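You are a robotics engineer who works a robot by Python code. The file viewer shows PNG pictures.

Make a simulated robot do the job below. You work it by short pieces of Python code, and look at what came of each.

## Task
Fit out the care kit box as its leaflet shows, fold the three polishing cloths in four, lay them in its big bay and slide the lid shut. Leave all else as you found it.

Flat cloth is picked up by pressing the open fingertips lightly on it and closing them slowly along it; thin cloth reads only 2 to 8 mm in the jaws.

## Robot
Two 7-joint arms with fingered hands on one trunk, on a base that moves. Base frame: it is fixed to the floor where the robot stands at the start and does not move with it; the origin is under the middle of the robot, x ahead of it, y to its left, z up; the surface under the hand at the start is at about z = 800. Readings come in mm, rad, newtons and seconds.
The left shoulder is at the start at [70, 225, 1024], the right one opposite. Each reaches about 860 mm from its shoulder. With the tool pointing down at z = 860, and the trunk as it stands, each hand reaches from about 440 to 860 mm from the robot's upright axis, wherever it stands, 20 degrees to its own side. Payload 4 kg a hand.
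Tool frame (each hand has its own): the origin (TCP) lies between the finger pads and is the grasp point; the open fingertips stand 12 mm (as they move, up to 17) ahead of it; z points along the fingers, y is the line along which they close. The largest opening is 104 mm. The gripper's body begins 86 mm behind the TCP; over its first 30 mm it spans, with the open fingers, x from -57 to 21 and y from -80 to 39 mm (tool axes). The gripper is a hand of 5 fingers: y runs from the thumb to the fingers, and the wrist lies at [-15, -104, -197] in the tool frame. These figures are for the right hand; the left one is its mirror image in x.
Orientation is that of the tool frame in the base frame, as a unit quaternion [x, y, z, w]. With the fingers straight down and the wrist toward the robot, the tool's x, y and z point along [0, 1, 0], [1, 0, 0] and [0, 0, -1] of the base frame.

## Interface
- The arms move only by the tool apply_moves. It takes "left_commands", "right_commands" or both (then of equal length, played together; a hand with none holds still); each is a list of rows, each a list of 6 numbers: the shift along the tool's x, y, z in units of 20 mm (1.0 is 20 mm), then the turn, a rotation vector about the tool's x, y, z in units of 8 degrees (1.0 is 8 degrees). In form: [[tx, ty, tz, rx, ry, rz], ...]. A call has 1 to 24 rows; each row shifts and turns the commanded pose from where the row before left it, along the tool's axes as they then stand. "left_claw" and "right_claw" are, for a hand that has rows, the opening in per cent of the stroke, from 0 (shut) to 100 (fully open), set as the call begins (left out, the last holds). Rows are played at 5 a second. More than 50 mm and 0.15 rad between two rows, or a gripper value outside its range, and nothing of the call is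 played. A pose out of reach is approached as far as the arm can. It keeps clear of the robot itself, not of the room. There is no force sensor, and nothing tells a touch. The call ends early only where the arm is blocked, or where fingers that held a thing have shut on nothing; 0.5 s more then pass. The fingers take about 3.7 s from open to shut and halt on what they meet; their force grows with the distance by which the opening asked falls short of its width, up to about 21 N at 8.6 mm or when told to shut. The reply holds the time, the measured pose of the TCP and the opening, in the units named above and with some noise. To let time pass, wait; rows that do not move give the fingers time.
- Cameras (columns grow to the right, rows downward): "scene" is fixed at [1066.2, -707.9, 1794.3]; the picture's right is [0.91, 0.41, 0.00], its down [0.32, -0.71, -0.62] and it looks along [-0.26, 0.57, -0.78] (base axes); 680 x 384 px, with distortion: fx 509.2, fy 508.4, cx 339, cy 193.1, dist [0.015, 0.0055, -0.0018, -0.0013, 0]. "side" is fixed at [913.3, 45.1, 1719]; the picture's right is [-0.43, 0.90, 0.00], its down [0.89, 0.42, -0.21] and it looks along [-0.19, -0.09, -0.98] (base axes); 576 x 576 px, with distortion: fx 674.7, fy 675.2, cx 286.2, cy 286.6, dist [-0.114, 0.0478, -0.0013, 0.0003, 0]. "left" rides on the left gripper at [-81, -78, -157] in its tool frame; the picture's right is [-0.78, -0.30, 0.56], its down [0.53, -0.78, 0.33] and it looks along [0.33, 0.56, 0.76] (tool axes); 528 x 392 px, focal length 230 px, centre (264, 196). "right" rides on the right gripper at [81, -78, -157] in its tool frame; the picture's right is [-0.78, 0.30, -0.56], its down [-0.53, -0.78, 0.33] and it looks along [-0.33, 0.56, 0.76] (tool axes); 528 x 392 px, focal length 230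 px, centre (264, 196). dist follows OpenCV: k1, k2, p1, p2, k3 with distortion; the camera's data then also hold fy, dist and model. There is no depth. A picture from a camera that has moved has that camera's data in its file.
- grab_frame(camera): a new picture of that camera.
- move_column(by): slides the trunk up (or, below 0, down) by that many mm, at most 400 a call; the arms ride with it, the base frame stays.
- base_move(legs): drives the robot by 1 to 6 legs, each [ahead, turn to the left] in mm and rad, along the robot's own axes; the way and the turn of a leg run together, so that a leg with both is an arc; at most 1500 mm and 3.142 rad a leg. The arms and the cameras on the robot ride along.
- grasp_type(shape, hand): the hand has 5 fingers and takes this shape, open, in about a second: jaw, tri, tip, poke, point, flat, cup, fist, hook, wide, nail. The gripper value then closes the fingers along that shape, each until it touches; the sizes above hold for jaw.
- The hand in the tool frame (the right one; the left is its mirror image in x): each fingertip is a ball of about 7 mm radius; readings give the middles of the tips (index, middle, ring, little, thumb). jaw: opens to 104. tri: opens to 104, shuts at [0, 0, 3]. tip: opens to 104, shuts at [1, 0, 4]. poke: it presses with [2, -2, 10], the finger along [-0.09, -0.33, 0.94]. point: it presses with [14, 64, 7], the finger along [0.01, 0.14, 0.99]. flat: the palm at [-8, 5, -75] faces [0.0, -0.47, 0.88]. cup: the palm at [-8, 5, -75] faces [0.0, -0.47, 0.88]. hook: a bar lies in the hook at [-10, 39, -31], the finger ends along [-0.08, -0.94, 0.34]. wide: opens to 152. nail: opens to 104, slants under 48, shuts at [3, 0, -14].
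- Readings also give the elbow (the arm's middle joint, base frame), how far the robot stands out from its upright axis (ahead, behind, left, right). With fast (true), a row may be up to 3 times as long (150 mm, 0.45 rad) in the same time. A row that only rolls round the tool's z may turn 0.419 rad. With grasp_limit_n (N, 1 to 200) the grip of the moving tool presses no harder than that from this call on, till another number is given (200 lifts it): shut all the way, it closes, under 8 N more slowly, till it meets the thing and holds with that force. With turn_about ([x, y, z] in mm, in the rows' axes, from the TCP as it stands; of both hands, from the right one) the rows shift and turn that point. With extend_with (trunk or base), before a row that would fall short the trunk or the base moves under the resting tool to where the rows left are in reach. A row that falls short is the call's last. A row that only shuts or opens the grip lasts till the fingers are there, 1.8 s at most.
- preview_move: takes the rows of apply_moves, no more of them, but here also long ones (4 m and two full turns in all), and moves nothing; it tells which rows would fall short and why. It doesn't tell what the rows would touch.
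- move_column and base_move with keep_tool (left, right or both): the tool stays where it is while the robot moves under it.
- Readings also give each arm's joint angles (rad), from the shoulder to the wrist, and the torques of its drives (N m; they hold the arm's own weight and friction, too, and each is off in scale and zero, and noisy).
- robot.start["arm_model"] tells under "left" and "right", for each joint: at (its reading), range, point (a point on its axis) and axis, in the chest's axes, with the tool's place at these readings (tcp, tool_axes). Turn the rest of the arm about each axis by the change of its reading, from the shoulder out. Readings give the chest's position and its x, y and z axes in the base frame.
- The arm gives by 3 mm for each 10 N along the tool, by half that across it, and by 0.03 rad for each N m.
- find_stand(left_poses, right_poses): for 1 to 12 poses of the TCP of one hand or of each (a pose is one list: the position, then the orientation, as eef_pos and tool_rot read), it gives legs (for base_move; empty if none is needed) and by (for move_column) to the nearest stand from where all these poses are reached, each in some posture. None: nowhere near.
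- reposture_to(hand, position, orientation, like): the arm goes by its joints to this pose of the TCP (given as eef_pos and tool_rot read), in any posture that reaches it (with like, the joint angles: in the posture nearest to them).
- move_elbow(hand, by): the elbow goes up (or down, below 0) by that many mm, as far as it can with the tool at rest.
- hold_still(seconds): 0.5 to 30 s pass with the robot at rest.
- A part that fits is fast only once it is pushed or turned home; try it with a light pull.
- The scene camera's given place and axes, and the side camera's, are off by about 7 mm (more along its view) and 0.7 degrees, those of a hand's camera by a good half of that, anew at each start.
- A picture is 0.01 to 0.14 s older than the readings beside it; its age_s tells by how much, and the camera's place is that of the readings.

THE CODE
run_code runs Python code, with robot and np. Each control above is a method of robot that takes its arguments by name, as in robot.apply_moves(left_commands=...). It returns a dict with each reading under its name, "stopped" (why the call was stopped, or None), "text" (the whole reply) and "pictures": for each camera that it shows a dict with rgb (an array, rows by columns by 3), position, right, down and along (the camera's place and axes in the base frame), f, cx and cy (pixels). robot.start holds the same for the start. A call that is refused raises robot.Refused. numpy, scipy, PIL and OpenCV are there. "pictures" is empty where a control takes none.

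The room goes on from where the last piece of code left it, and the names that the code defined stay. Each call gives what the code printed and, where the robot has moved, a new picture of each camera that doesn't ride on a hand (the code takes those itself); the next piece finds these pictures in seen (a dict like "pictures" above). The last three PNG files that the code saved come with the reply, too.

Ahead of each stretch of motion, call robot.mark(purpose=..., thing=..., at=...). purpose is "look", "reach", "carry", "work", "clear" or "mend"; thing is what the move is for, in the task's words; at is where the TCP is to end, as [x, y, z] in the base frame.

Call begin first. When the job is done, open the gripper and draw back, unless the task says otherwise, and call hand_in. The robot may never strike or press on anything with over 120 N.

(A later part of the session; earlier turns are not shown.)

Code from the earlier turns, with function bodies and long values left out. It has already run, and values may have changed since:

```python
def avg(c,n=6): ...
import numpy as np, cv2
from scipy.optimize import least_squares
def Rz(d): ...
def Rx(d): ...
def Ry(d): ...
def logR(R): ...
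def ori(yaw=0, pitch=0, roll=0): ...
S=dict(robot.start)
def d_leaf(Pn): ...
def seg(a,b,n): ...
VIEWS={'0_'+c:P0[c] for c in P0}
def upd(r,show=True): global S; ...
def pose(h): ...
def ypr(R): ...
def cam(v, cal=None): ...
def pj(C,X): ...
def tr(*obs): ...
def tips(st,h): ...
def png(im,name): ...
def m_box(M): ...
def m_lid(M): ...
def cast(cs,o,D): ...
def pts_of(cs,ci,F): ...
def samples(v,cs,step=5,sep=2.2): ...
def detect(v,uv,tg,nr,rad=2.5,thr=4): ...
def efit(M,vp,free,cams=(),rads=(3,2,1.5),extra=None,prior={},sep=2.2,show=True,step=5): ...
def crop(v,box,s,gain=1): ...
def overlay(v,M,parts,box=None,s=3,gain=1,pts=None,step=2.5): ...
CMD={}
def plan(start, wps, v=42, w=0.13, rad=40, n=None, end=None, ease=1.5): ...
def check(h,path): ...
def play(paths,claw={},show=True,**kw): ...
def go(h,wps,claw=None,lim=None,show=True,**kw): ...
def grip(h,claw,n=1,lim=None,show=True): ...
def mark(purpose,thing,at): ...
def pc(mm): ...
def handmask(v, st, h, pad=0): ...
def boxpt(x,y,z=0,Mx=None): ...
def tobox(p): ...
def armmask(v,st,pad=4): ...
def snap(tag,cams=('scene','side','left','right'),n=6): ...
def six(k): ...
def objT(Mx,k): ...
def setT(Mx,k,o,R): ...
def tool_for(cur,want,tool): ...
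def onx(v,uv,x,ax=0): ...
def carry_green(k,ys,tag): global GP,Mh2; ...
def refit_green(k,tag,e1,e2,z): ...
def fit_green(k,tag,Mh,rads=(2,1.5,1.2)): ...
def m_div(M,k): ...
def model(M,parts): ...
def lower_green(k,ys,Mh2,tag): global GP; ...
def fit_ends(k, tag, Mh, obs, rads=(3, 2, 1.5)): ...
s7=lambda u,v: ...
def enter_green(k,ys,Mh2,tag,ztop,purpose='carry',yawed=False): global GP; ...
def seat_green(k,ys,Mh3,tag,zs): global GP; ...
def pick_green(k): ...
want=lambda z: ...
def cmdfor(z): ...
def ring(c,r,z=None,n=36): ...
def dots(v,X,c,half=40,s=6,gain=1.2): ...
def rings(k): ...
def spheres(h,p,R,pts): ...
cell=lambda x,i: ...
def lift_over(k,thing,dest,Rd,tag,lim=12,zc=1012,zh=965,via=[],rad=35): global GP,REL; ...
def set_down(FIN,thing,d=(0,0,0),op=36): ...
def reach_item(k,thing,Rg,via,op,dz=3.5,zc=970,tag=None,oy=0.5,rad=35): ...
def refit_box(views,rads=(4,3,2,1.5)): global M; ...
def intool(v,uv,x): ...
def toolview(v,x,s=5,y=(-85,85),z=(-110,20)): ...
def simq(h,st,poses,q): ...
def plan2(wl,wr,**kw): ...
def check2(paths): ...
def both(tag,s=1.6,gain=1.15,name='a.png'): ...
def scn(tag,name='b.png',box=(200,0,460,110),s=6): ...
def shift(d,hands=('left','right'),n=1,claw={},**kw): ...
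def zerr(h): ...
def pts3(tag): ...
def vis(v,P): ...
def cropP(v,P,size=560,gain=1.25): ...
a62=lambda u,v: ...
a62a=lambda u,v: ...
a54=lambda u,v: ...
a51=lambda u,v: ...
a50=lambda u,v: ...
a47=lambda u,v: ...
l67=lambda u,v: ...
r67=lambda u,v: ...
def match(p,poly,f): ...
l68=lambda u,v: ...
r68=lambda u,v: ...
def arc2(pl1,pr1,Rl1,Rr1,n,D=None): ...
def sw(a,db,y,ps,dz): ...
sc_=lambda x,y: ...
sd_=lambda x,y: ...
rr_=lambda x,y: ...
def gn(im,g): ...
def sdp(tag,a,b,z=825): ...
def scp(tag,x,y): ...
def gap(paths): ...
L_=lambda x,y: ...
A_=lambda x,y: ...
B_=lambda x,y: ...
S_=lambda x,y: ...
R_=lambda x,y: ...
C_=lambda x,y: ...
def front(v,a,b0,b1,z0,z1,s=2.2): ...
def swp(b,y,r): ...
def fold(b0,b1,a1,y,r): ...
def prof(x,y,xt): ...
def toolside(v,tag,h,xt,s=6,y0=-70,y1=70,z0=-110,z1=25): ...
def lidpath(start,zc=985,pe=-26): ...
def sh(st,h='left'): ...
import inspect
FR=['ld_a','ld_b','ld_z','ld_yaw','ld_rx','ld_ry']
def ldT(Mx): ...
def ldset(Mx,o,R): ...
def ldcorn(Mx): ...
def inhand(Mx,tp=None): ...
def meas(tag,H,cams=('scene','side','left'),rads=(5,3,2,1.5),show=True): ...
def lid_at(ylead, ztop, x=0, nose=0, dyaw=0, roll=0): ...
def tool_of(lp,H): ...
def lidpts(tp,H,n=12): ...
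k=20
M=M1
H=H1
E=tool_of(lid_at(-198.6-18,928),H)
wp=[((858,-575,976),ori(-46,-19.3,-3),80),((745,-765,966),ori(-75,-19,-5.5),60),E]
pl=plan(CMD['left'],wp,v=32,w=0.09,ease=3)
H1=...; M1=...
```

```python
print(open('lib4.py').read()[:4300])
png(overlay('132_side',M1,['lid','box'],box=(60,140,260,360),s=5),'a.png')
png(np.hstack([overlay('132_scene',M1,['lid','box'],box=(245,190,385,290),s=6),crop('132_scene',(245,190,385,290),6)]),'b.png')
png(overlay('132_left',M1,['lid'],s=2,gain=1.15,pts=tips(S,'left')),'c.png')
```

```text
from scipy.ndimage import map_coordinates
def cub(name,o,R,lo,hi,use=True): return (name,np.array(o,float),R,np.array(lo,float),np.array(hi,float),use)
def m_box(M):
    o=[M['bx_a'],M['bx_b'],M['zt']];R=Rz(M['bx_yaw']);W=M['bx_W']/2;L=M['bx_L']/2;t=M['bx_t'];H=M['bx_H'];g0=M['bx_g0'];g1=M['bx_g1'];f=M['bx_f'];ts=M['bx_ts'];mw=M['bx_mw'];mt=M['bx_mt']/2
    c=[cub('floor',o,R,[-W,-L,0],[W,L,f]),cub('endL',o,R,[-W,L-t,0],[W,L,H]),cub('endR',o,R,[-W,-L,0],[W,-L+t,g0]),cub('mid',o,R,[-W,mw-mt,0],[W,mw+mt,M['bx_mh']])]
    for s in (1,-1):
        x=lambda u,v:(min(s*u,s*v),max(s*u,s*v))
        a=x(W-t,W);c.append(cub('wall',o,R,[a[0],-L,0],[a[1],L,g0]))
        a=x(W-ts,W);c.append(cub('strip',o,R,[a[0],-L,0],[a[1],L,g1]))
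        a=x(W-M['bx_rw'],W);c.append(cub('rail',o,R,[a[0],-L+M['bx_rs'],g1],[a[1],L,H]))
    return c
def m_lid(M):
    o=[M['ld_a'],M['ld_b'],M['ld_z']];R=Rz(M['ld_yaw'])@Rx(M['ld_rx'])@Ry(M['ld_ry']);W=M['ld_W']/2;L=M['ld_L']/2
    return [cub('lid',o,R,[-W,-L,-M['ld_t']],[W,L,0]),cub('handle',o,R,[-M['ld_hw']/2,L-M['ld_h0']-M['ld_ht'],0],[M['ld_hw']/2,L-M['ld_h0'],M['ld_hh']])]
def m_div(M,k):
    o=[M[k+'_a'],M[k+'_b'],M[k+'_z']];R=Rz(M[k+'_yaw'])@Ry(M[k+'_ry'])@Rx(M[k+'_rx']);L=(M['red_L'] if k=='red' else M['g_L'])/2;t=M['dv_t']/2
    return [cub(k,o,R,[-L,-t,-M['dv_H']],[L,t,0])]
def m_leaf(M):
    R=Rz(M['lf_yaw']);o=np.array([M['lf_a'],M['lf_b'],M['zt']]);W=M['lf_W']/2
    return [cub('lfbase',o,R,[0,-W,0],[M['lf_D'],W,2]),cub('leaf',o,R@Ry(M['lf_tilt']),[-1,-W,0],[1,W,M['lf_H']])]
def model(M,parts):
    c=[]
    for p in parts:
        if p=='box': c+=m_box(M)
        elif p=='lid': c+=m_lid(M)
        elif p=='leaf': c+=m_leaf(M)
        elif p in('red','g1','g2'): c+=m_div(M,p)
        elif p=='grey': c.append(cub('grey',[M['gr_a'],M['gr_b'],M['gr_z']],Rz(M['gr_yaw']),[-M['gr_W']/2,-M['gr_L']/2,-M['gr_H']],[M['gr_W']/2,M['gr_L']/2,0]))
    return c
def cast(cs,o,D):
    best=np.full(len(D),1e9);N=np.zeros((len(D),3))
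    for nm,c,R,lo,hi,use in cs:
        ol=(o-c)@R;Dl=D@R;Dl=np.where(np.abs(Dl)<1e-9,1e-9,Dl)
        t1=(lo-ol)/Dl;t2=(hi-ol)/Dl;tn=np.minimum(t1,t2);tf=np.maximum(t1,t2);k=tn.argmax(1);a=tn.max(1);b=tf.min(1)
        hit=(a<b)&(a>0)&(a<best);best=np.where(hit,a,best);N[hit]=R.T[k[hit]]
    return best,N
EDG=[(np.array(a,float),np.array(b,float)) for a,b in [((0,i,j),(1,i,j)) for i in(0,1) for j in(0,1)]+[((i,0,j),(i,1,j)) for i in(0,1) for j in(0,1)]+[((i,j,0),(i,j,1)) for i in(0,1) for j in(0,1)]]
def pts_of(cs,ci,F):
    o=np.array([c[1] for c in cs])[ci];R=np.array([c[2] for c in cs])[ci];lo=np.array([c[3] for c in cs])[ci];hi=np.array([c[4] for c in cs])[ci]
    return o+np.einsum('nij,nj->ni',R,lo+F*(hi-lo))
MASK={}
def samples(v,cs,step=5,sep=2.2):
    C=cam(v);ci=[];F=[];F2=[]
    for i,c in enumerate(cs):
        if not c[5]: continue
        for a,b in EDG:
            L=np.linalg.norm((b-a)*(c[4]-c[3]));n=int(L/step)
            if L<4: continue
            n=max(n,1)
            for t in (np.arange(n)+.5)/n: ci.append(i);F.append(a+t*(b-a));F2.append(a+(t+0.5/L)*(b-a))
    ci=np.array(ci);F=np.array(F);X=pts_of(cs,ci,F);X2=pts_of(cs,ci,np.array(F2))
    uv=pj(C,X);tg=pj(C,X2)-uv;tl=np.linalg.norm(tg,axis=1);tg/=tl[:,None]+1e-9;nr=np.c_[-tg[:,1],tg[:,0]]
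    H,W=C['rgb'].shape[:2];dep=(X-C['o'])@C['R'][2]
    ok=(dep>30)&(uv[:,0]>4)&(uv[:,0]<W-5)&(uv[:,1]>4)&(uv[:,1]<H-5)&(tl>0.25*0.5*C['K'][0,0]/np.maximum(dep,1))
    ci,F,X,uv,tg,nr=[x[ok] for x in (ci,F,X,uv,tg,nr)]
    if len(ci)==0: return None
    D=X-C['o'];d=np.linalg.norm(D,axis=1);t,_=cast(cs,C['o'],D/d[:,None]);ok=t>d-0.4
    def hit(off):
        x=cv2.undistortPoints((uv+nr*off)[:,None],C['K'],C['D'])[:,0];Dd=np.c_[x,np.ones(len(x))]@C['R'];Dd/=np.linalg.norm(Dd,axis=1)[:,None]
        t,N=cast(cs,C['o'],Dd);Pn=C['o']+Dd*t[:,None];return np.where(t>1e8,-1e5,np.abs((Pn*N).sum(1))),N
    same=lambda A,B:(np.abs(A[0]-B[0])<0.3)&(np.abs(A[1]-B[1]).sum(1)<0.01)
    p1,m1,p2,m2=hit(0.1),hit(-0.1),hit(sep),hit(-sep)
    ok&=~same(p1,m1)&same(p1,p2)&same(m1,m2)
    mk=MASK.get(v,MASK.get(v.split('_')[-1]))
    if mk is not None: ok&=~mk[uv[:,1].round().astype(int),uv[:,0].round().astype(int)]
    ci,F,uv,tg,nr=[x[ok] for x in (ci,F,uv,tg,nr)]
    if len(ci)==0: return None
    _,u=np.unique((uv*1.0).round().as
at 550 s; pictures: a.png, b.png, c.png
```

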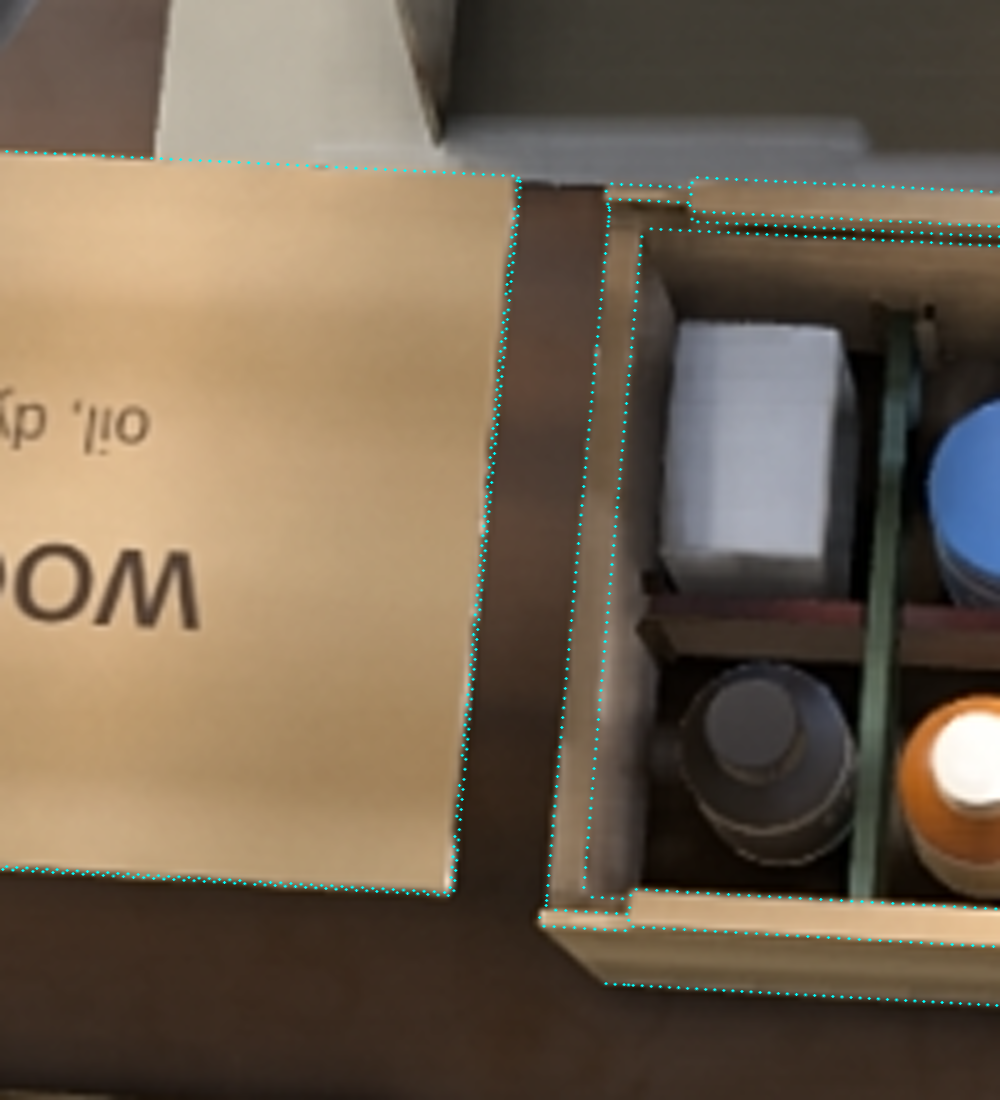

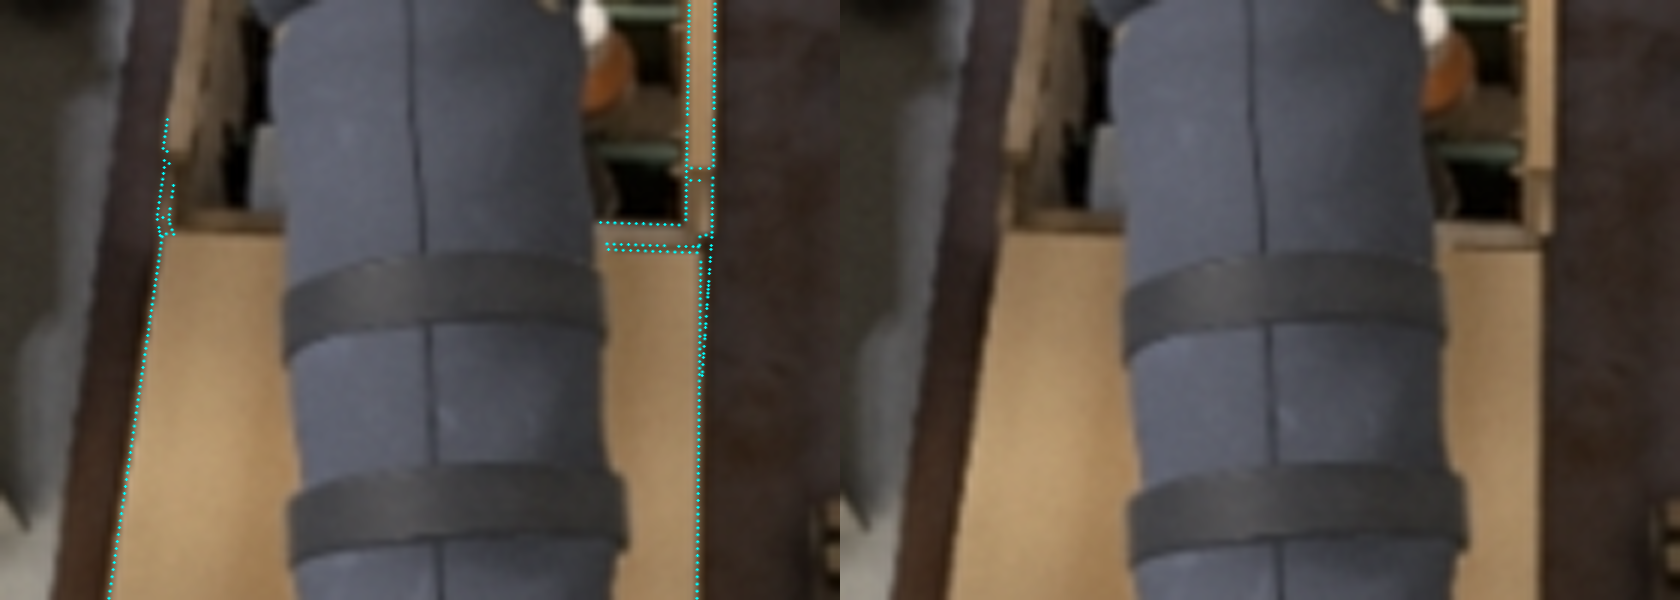

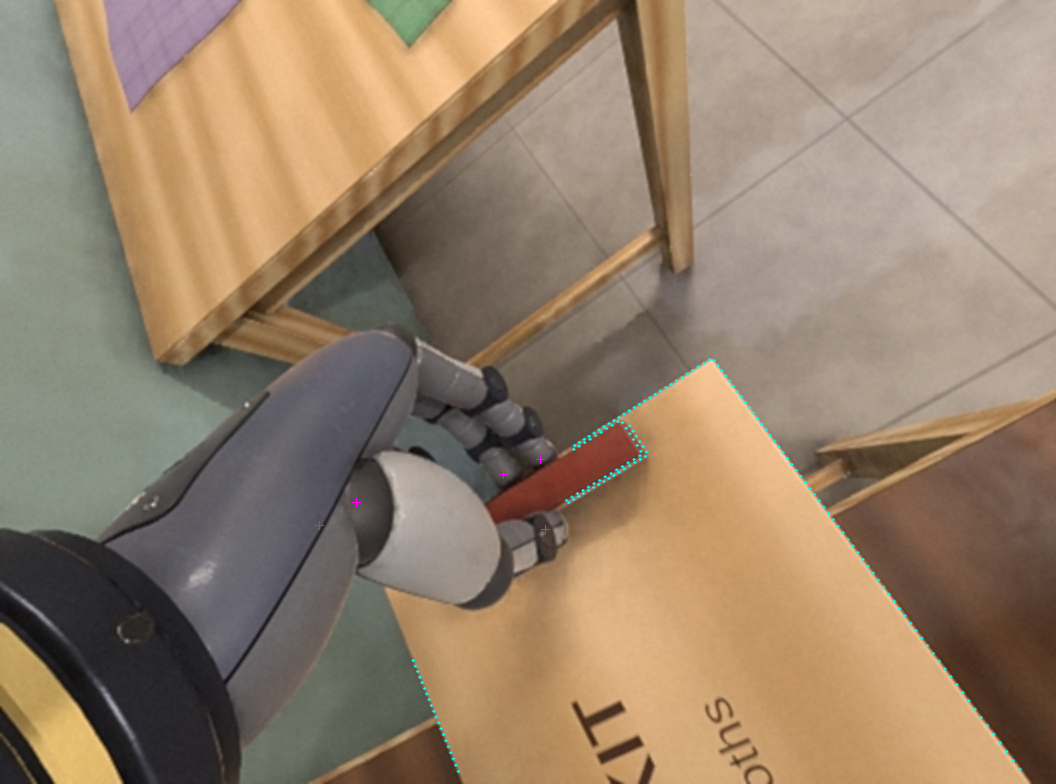

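```python
def sil_samples(v,Mx,step=4,ymax=None):
    # silhouette samples of the lid plate, not hidden by the box's rails or the arm
    cs=m_lid(Mx)[:1];sm=samples(v,cs,step,0.15)
    if sm is None: return None
    ci,F,uv,tg,nr=sm;C=cam(v)
    def hitd(cs,off):
        x=cv2.undistortPoints((uv+nr*off)[:,None],C['K'],C['D'])[:,0];Dd=np.c_[x,np.ones(len(x))]@C['R'];Dd/=np.linalg.norm(Dd,axis=1)[:,None]
        return cast(cs,C['o'],Dd)[0]
    ok=(hitd(cs,0.1)>1e8)^(hitd(cs,-0.1)>1e8)
    X=pts_of(cs,ci,F);d=np.linalg.norm(X-C['o'],axis=1);cb=m_box(Mx)
    for off in (-1.5,0,1.5): ok&=hitd(cb,off)>d+12
    return [x[ok] for x in sm]
def lidfit(tag,Mx,rads=(4,2.5,1.5,1.5),hand=True,show=True,prior=None):
    Mx=dict(Mx);x0=np.array([Mx[k] for k in FR])
    for rad in rads:
        data=[]
        for c in ['side','scene']+(['left'] if hand else []):
            v=tag+'_'+c
            if v not in VIEWS: continue
            sm=sil_samples(v,Mx,4 if c!='left' else 3)
            if sm is None or len(sm[0])==0: continue
            ci,F,uv,tg,nr=sm;off,ok,st=detect(v,uv,tg,nr,rad)
            data.append((v,ci[ok],F[ok],(uv+nr*off[:,None])[ok],nr[ok],np.clip(st[ok]/25,0.3,1)*(0.35 if c=='left' else 1)))
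        def f(x,split=False):
            N=dict(Mx);N.update(zip(FR,x));cs=m_lid(N)[:1]
            r=[((pj(cam(v),pts_of(cs,ci,F))-tgt)*nr).sum(1)*(1 if split else w/0.5) for v,ci,F,tgt,nr,w in data]
            return r if split else np.concatenate(r+[(x-x0)/np.array([5,5,5,2,2,3])])
        s=least_squares(f,[Mx[k] for k in FR],loss='soft_l1',f_scale=0.7,max_nfev=20);Mx.update(zip(FR,s.x))
    if show:
        sd=np.sqrt(np.diag(np.linalg.pinv(s.jac.T@s.jac)))
        print(', '.join('%s %.2f(%.2f)'%(k,Mx[k],sd[i]) for i,k in enumerate(FR)),{d[0]:(len(r),round(float(np.median(np.abs(r))),2)) for d,r in zip(data,f(s.x,True)) if len(r)})
    return Mx
def report(Mx):
    Rb=Rz(Mx['bx_yaw']);X=(ldcorn(Mx)-boxpt(0,0,0,Mx))@Rb
    print('corners (x, in from entry, bottom above ledge):',[(round(float(x),1),round(float(y+Mx['bx_L']/2),1),round(float(z-5-Mx['bx_g0']),1)) for x,y,z in X],'lead centre x %.2f tail centre x %.2f'%(X[:2,0].mean(),X[2:,0].mean()))
    return X
Mb=efit(M1,{'132_side':['box'],'127_scene':['box'],'127_side':['box']},['bx_a','bx_b','bx_yaw'],rads=(2,1.5))
M2=lidfit('132',Mb);report(M2)
M3=lidfit('132',Mb,hand=False);report(M3)
# check of the method on the lid at rest
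Mr=dict(Mb);Mr.update(ld_a=875.09,ld_b=-203.03,ld_z=827.35,ld_yaw=-0.23,ld_rx=0,ld_ry=0);lidfit('127',Mr,hand=False);
```

```text
bx_a 649.13(0.03), bx_b -260.47(0.03), bx_yaw -0.62(0.01)
{'132_side': (550, 0.13), '127_scene': (447, 0.12), '127_side': (545, 0.13)}
ld_a 645.70(0.09), ld_b -673.01(0.14), ld_z 925.97(0.32), ld_yaw 179.44(0.04), ld_rx 0.63(0.13), ld_ry 0.04(0.21) {'132_side': (126, 0.25), '132_scene': (126, 0.13), '132_left': (91, 0.12)}
corners (x, in from entry, bottom above ledge): [(92.3, -20.0, 21.5), (-90.7, -20.2, 21.4), (-90.2, -407.9, 25.6), (92.7, -407.7, 25.7)] lead centre x 0.84 tail centre x 1.25
ld_a 645.85(0.13), ld_b -673.15(0.14), ld_z 927.72(0.98), ld_yaw 179.53(0.07), ld_rx 1.43(0.37), ld_ry 0.24(0.26) {'132_side': (126, 0.25), '132_scene': (127, 0.13)}
corners (x, in from entry, bottom above ledge): [(92.2, -20.1, 20.8), (-90.8, -20.6, 20.1), (-89.8, -408.2, 29.8), (93.2, -407.7, 30.5)] lead centre x 0.69 tail centre x 1.71
ld_a 875.02(0.06), ld_b -202.86(0.10), ld_z 828.00(0.22), ld_yaw -0.25(0.02), ld_rx -0.14(0.07), ld_ry -0.09(0.24) {'127_side': (250, 0.13), '127_scene': (226, 0.12)}
at 550 s; pictures: none, as the robot has not moved
```

```python
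M=M2;H=inhand(M)
L2=M['bx_L']/2;ZL=M['zt']+M['bx_g0']+5   # lid top when lying on the ledge
def cmd_for(lp):
    # move the commanded pose by the same rigid motion that takes the measured lid pose to lp
    return tool_for(ldT(M),lp,CMD['left'])
t1=cmd_for(lid_at(-L2-2,ZL+16,x=3.5,nose=-1,roll=3));t2=cmd_for(lid_at(-L2+12,ZL+10.8,x=4,nose=-1,roll=4))
print(t2[0],ypr(t2[1]))
mark('carry','lid',t2[0])
go('left',[t1+(10,),t2],v=8,w=0.03)
def meas2(tag,H,view=True,box=(140,150,260,350)):
    snap(tag,cams=('scene','side','left'),n=6);p,R=pose('left');Mx=ldset(M,p+R@H[0],R@H[1])
    Mx=lidfit(tag,Mx);Hn=inhand(Mx);print('in-hand change',Hn[0]-H[0],np.degrees(logR(H[1].T@Hn[1])));report(Mx)
    o,Rl=ldT(Mx);print('tips in lid frame',((tips(S,'left')[[0,1,4]]-o)@Rl-[0,M['ld_L']/2,0]).round(1).tolist())
    if view:
        png(np.hstack([overlay(tag+'_side',Mx,['lid','box'],box=box,s=5),crop(tag+'_side',box,5)]),'a.png')
        png(np.hstack([overlay(tag+'_scene',Mx,['lid','box'],box=(245,180,385,280),s=6),crop(tag+'_scene',(245,180,385,280),6)]),'b.png')
    return Mx,Hn
M1,H1=meas2('133',H)
```

```text
[ 646.  -823.9  932.4] [-93.  -17.6  -2.7]
t 551.3 stand [ 137.5 -352.6  -67.8 1291.2]
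  left [ 645.3 -823.8  933.1] [-93.4 -17.6  -3.1] err [-0.7  0.   0.7] [ 0.   0.4 -0.3] w 15.1 elb [ 656.  -500.5 1277. ] q [1.55, 0.7, -2.02, 1.13, 1.84, -0.81, -0.07]
ld_a 651.69(0.52), ld_b -640.11(0.23), ld_z 912.96(0.94), ld_yaw 178.26(0.11), ld_rx 0.36(0.20), ld_ry 7.31(0.77) {'133_side': (51, 0.51), '133_scene': (59, 0.68), '133_left': (47, 0.77)}
in-hand change [1.4 1.7 4.2] [-0.3  3.3 -0.8]
corners (x, in from entry, bottom above ledge): [(101.2, 11.1, 20.9), (-80.3, 14.5, -2.3), (-87.8, -373.1, 0.1), (93.6, -376.5, 23.4)] lead centre x 10.48 tail centre x 2.89
tips in lid frame [[8.0, 1.1, 14.2], [-8.3, 3.7, 10.3], [-4.1, -25.8, 20.6]]
at 551 s; pictures: scene, side, a.png, b.png
```

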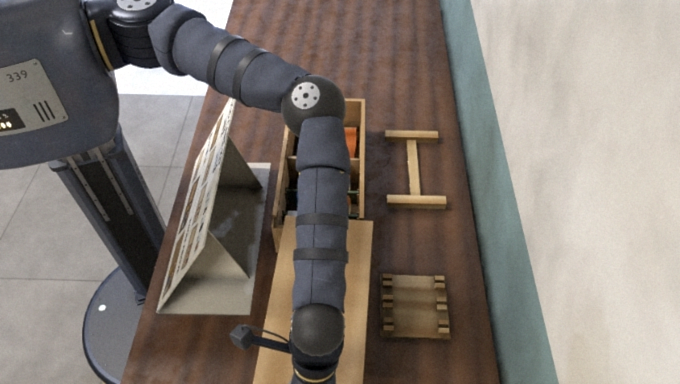

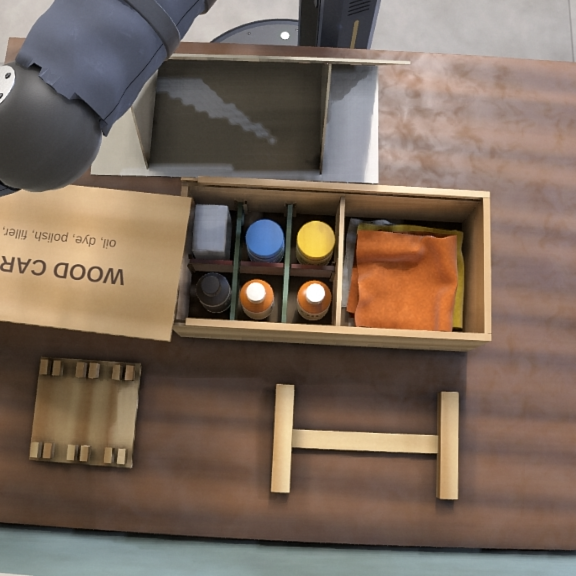

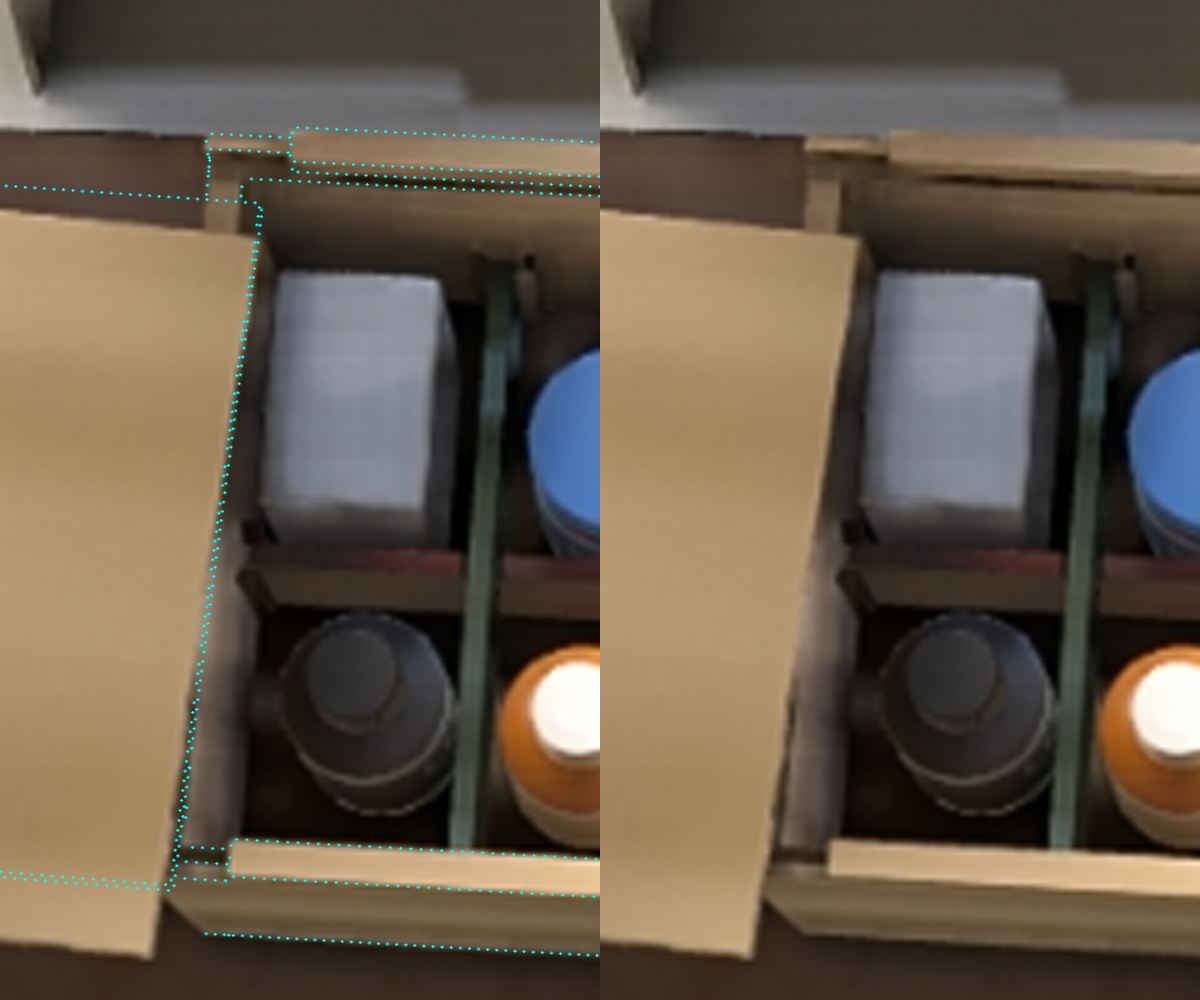

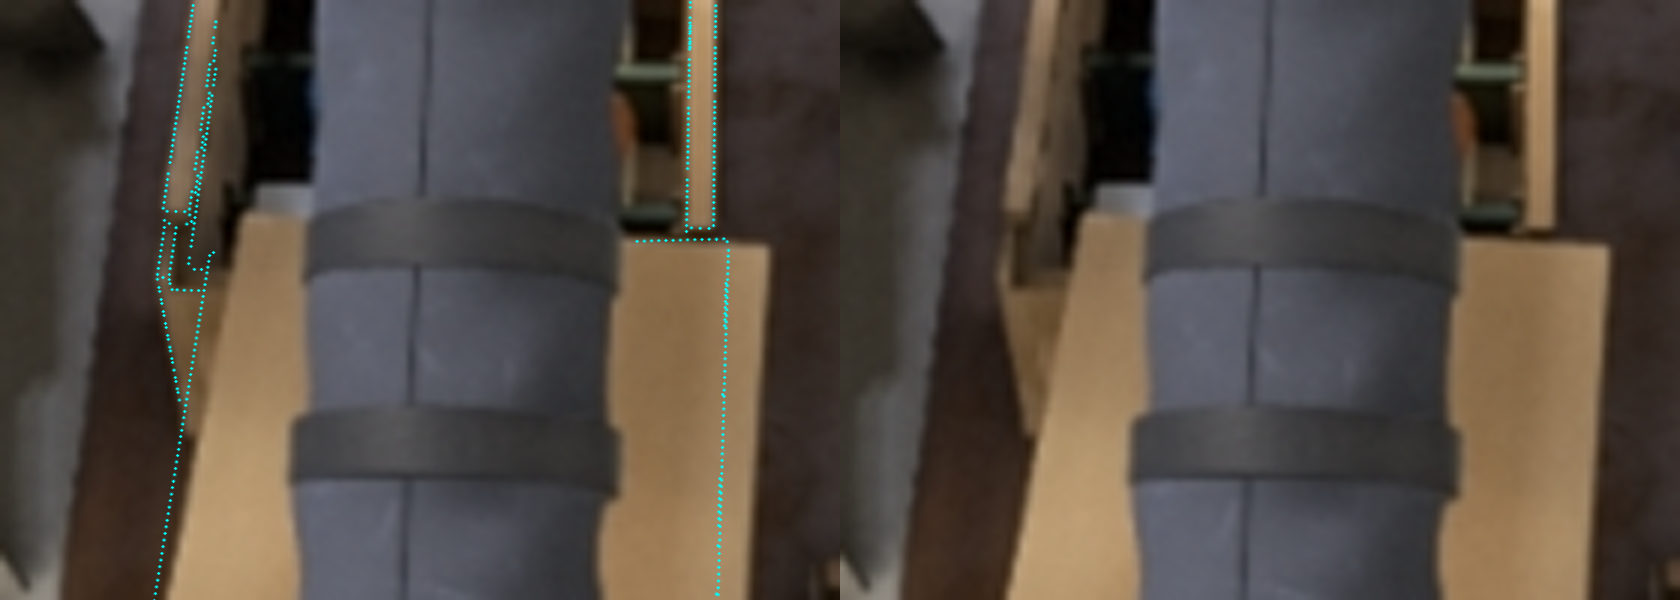

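```python
print(S['left_fingertips'])
print(tr(('133_side',(191.1,197.1)),('133_scene',(285.3,215.0))),tr(('133_side',(169.9,341.1)),('133_scene',(372.5,220.3))))
p,R=pose('left');Mx=ldset(M,p+R@H[0],R@H[1]);Mx['ld_yaw']-=3;Mx['ld_a']+=10
Mx=lidfit('133',Mx,rads=(6,4,3));Mx=lidfit('133',Mx);report(Mx)
Hn=inhand(Mx);print('in-hand change',Hn[0]-H[0],np.degrees(logR(H[1].T@Hn[1])))
o,Rl=ldT(Mx);print('tips in lid frame',((tips(S,'left')[[0,1,4]]-o)@Rl-[0,M['ld_L']/2,0]).round(1).tolist())
box=(140,150,260,350);tag='133'
png(np.hstack([overlay(tag+'_side',Mx,['lid','box'],box=box,s=5),crop(tag+'_side',box,5)]),'a.png')
png(np.hstack([overlay('132_left',M,['lid'],box=(200,160,400,320),s=4,gain=1.2),overlay('133_left',Mx,['lid'],box=(200,160,400,320),s=4,gain=1.2,pts=tips(S,'left'))]),'c.png')
```

```text
[[-8.5, 12.5, 2.6], [8.3, 15.1, 2.8], [24.5, -3.5, -66.5], [36.8, -5.8, -71.2], [2.0, -15.8, 2.9]]
(array([ 581.6, -440.2,  919. ]), [1.3, 1.3]) (array([ 764.2, -451.8,  923.5]), [2.0, 2.0])
ld_a 659.25(0.10), ld_b -640.45(0.17), ld_z 919.19(0.40), ld_yaw 175.96(0.05), ld_rx -0.18(0.19), ld_ry 1.60(0.27) {'133_side': (131, 0.36), '133_scene': (207, 0.49), '133_left': (88, 0.63)}
ld_a 659.26(0.10), ld_b -640.48(0.17), ld_z 919.23(0.41), ld_yaw 175.96(0.05), ld_rx -0.20(0.19), ld_ry 1.59(0.26) {'133_side': (129, 0.37), '133_scene': (207, 0.5), '133_left': (88, 0.63)}
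corners (x, in from entry, bottom above ledge): [(117.1, 6.7, 20.0), (-65.5, 17.7, 14.9), (-88.6, -369.3, 13.6), (94.0, -380.3, 18.7)] lead centre x 25.82 tail centre x 2.70
in-hand change [ 8.6 -0.3 -2.2] [-0.8 -2.4 -3.1]
tips in lid frame [[9.3, 1.4, 9.0], [-7.4, 3.3, 6.7], [-1.1, -26.0, 16.3]]
at 551 s; pictures: a.png, c.png
```

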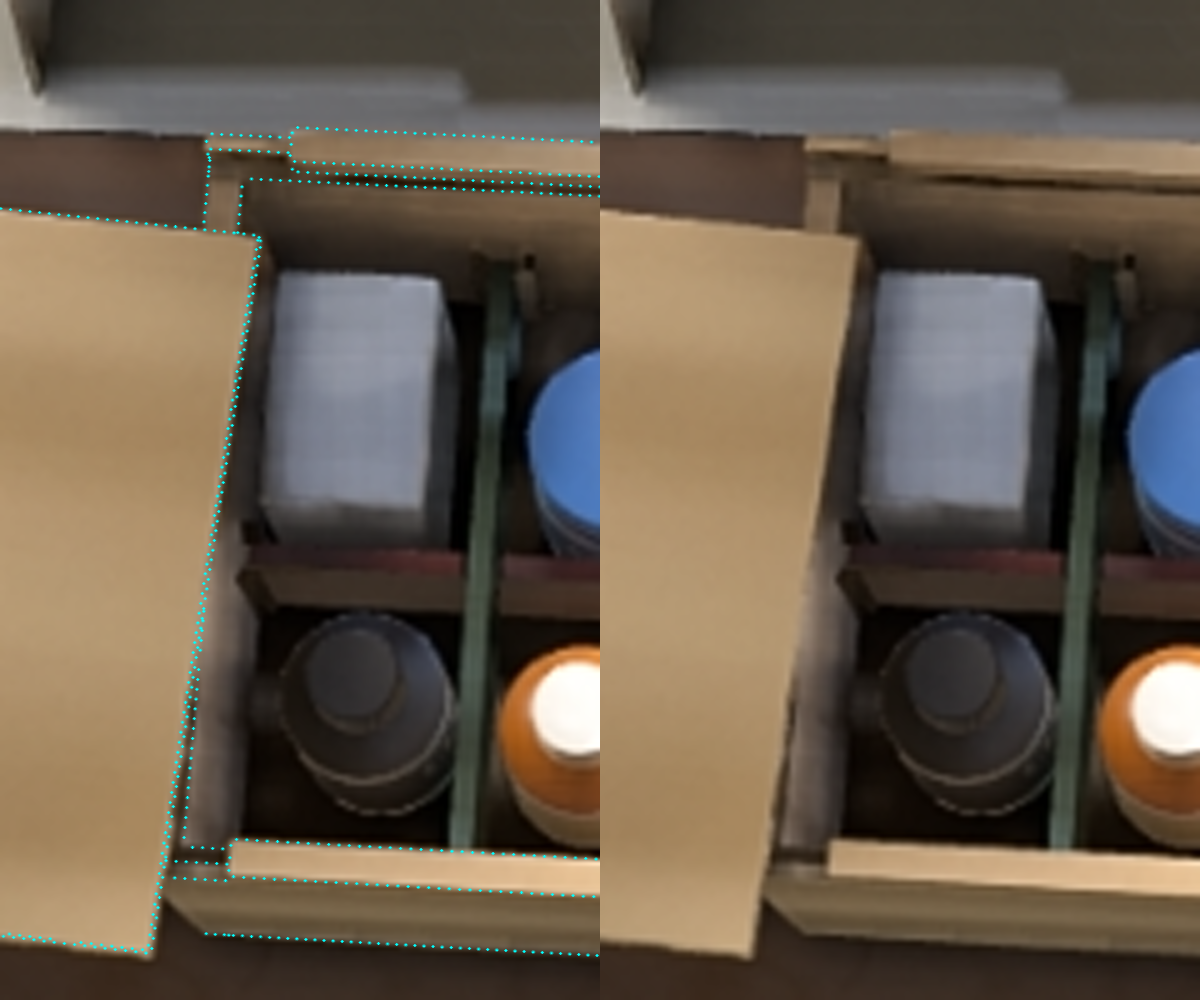

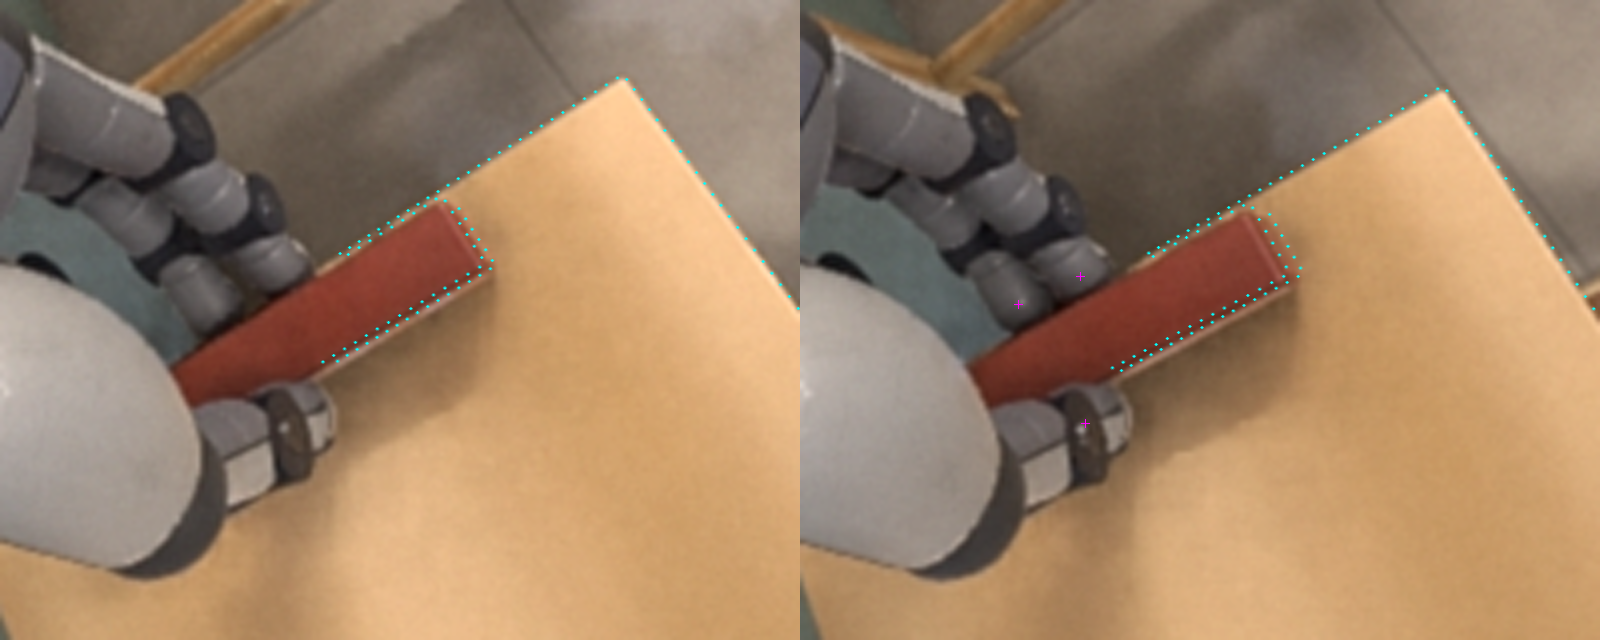

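```python
M1=Mx;H1=Hn
M2,H2=meas2('134',H1)
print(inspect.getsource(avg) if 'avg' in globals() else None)
f=robot.grab_frame(camera='side');print({k:(v if k!='pictures' else None) for k,v in f.items() if k in('t','left_fingertips','left_grip_width')}, list(f.keys()))
```

```text
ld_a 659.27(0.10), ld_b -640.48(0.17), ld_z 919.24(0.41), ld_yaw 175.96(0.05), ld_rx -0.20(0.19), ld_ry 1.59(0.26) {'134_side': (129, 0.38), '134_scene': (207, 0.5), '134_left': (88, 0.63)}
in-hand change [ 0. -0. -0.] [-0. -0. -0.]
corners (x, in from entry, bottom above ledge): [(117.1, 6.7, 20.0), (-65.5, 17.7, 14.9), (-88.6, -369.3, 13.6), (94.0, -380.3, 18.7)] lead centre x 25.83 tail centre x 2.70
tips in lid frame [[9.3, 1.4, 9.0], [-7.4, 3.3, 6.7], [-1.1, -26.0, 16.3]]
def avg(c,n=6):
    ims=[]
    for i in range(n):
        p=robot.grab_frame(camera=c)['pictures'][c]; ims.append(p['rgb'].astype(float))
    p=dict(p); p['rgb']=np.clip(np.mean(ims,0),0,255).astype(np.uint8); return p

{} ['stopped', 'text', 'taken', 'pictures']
at 551 s; pictures: a.png, b.png
```

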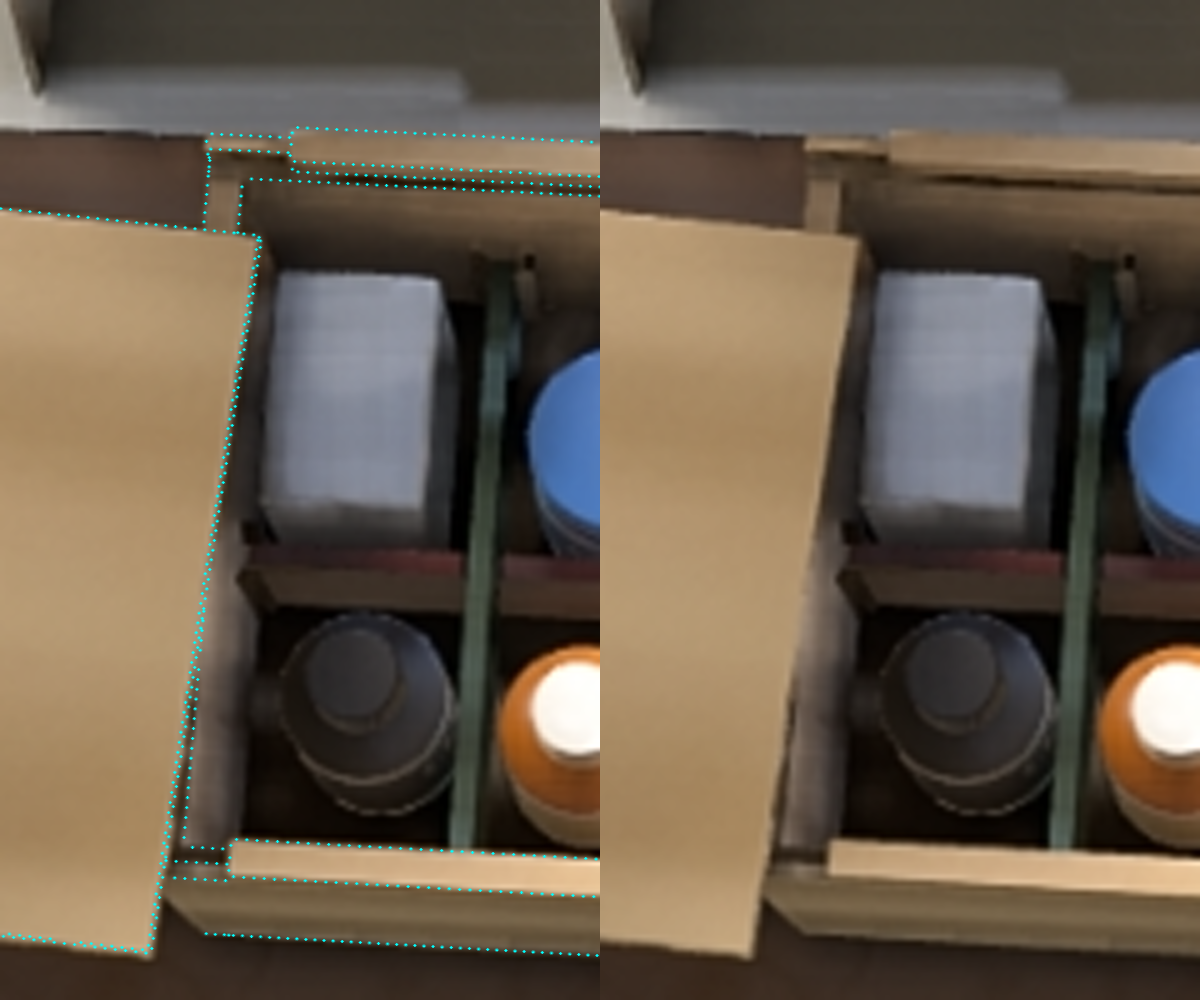

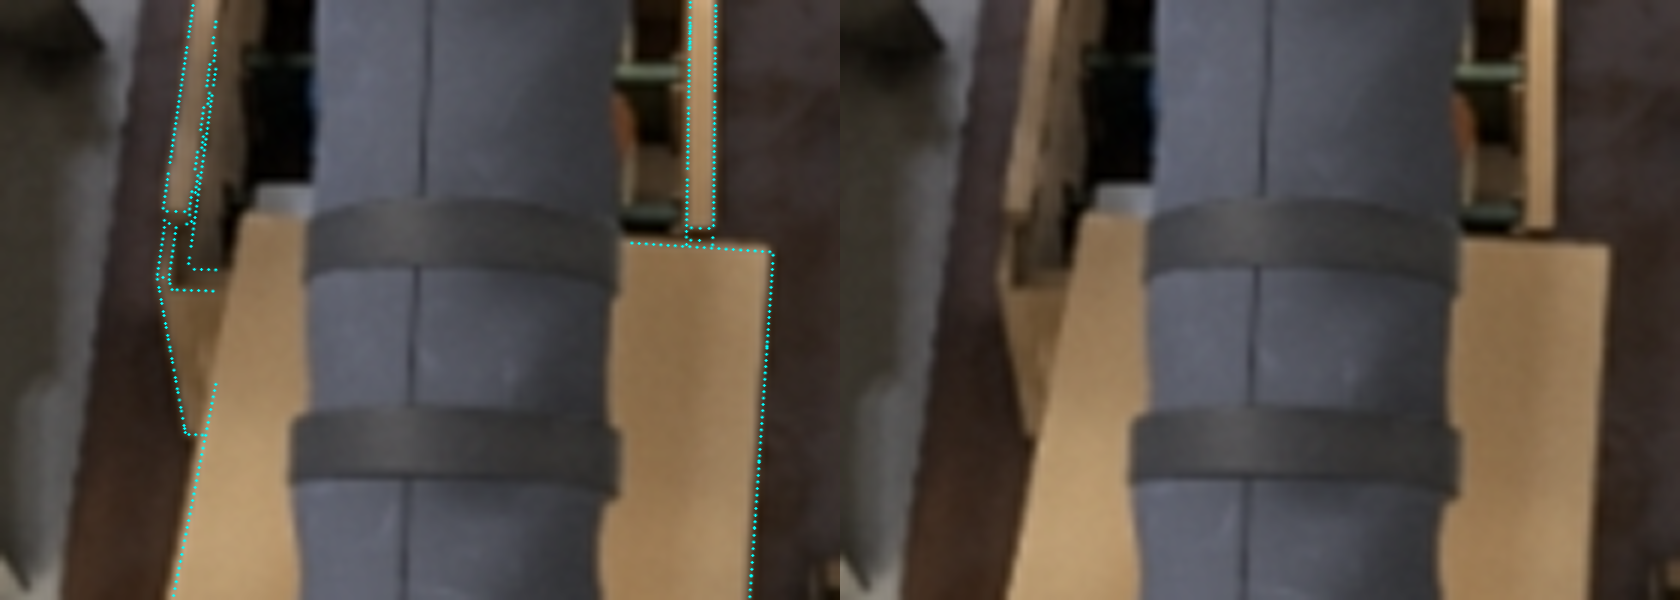

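```python
def quick(tag,Mx):
    snap(tag,cams=('scene','side','left'),n=3)
    best=None
    Mx=lidfit(tag,Mx,rads=(14,9,6,4,3,2),show=False);Mx=lidfit(tag,Mx,rads=(2,1.5))
    report(Mx);o,Rl=ldT(Mx);print('t',S['t'],'tips',np.array(S['left_fingertips'])[[0,1,4]].tolist(),'in lid',((tips(S,'left')[[0,1,4]]-o)@Rl-[0,M['ld_L']/2,0]).round(1).tolist())
    return Mx
Mx=M2;ims=[]
for i in range(3):
    upd(robot.hold_still(seconds=0.5),False);Mx=quick('135%d'%i,Mx);ims.append(overlay('135%d_side'%i,Mx,['lid'],box=(120,150,240,370),s=4))
png(np.hstack(ims),'a.png')
```

```text
ld_a 659.40(0.06), ld_b -640.06(0.13), ld_z 920.23(0.31), ld_yaw 175.92(0.03), ld_rx -0.39(0.12), ld_ry 1.01(0.19) {'1350_side': (131, 0.25), '1350_scene': (207, 0.13), '1350_left': (87, 0.24)}
corners (x, in from entry, bottom above ledge): [(117.4, 7.1, 20.7), (-65.2, 18.1, 17.5), (-88.6, -368.9, 14.9), (94.0, -379.9, 18.1)] lead centre x 26.07 tail centre x 2.70
t 551.8 tips [[-8.5, 12.5, 2.6], [8.3, 15.1, 2.8], [2.0, -15.8, 2.9]] in lid [[9.9, 2.1, 8.0], [-6.9, 4.1, 6.0], [-0.3, -25.3, 15.4]]
ld_a 659.46(0.06), ld_b -640.48(0.12), ld_z 919.39(0.30), ld_yaw 175.82(0.03), ld_rx -0.36(0.11), ld_ry 1.57(0.18) {'1351_side': (130, 0.25), '1351_scene': (203, 0.13), '1351_left': (88, 0.25)}
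corners (x, in from entry, bottom above ledge): [(117.8, 6.5, 20.7), (-64.8, 17.9, 15.7), (-88.9, -369.1, 13.3), (93.7, -380.5, 18.3)] lead centre x 26.49 tail centre x 2.42
t 552.3 tips [[-8.5, 12.5, 2.6], [8.3, 15.1, 2.8], [2.0, -15.8, 2.9]] in lid [[9.4, 1.8, 9.0], [-7.3, 3.7, 6.8], [-0.8, -25.7, 16.2]]
ld_a 664.52(0.07), ld_b -641.00(0.13), ld_z 918.63(0.30), ld_yaw 173.84(0.03), ld_rx -0.05(0.11), ld_ry 0.68(0.20) {'1352_side': (132, 0.24), '1352_scene': (192, 0.13), '1352_left': (87, 0.26)}
corners (x, in from entry, bottom above ledge): [(129.3, 2.3, 17.5), (-52.8, 20.0, 15.3), (-90.3, -365.9, 15.0), (91.9, -383.6, 17.1)] lead centre x 38.24 tail centre x 0.80
t 552.8 tips [[-8.8, 12.1, 2.1], [5.8, 15.6, 3.5], [-0.3, -15.9, 3.2]] in lid [[8.2, 1.8, 9.3], [-6.4, 3.8, 6.1], [1.0, -25.7, 16.1]]
at 553 s; pictures: scene, side, a.png
```

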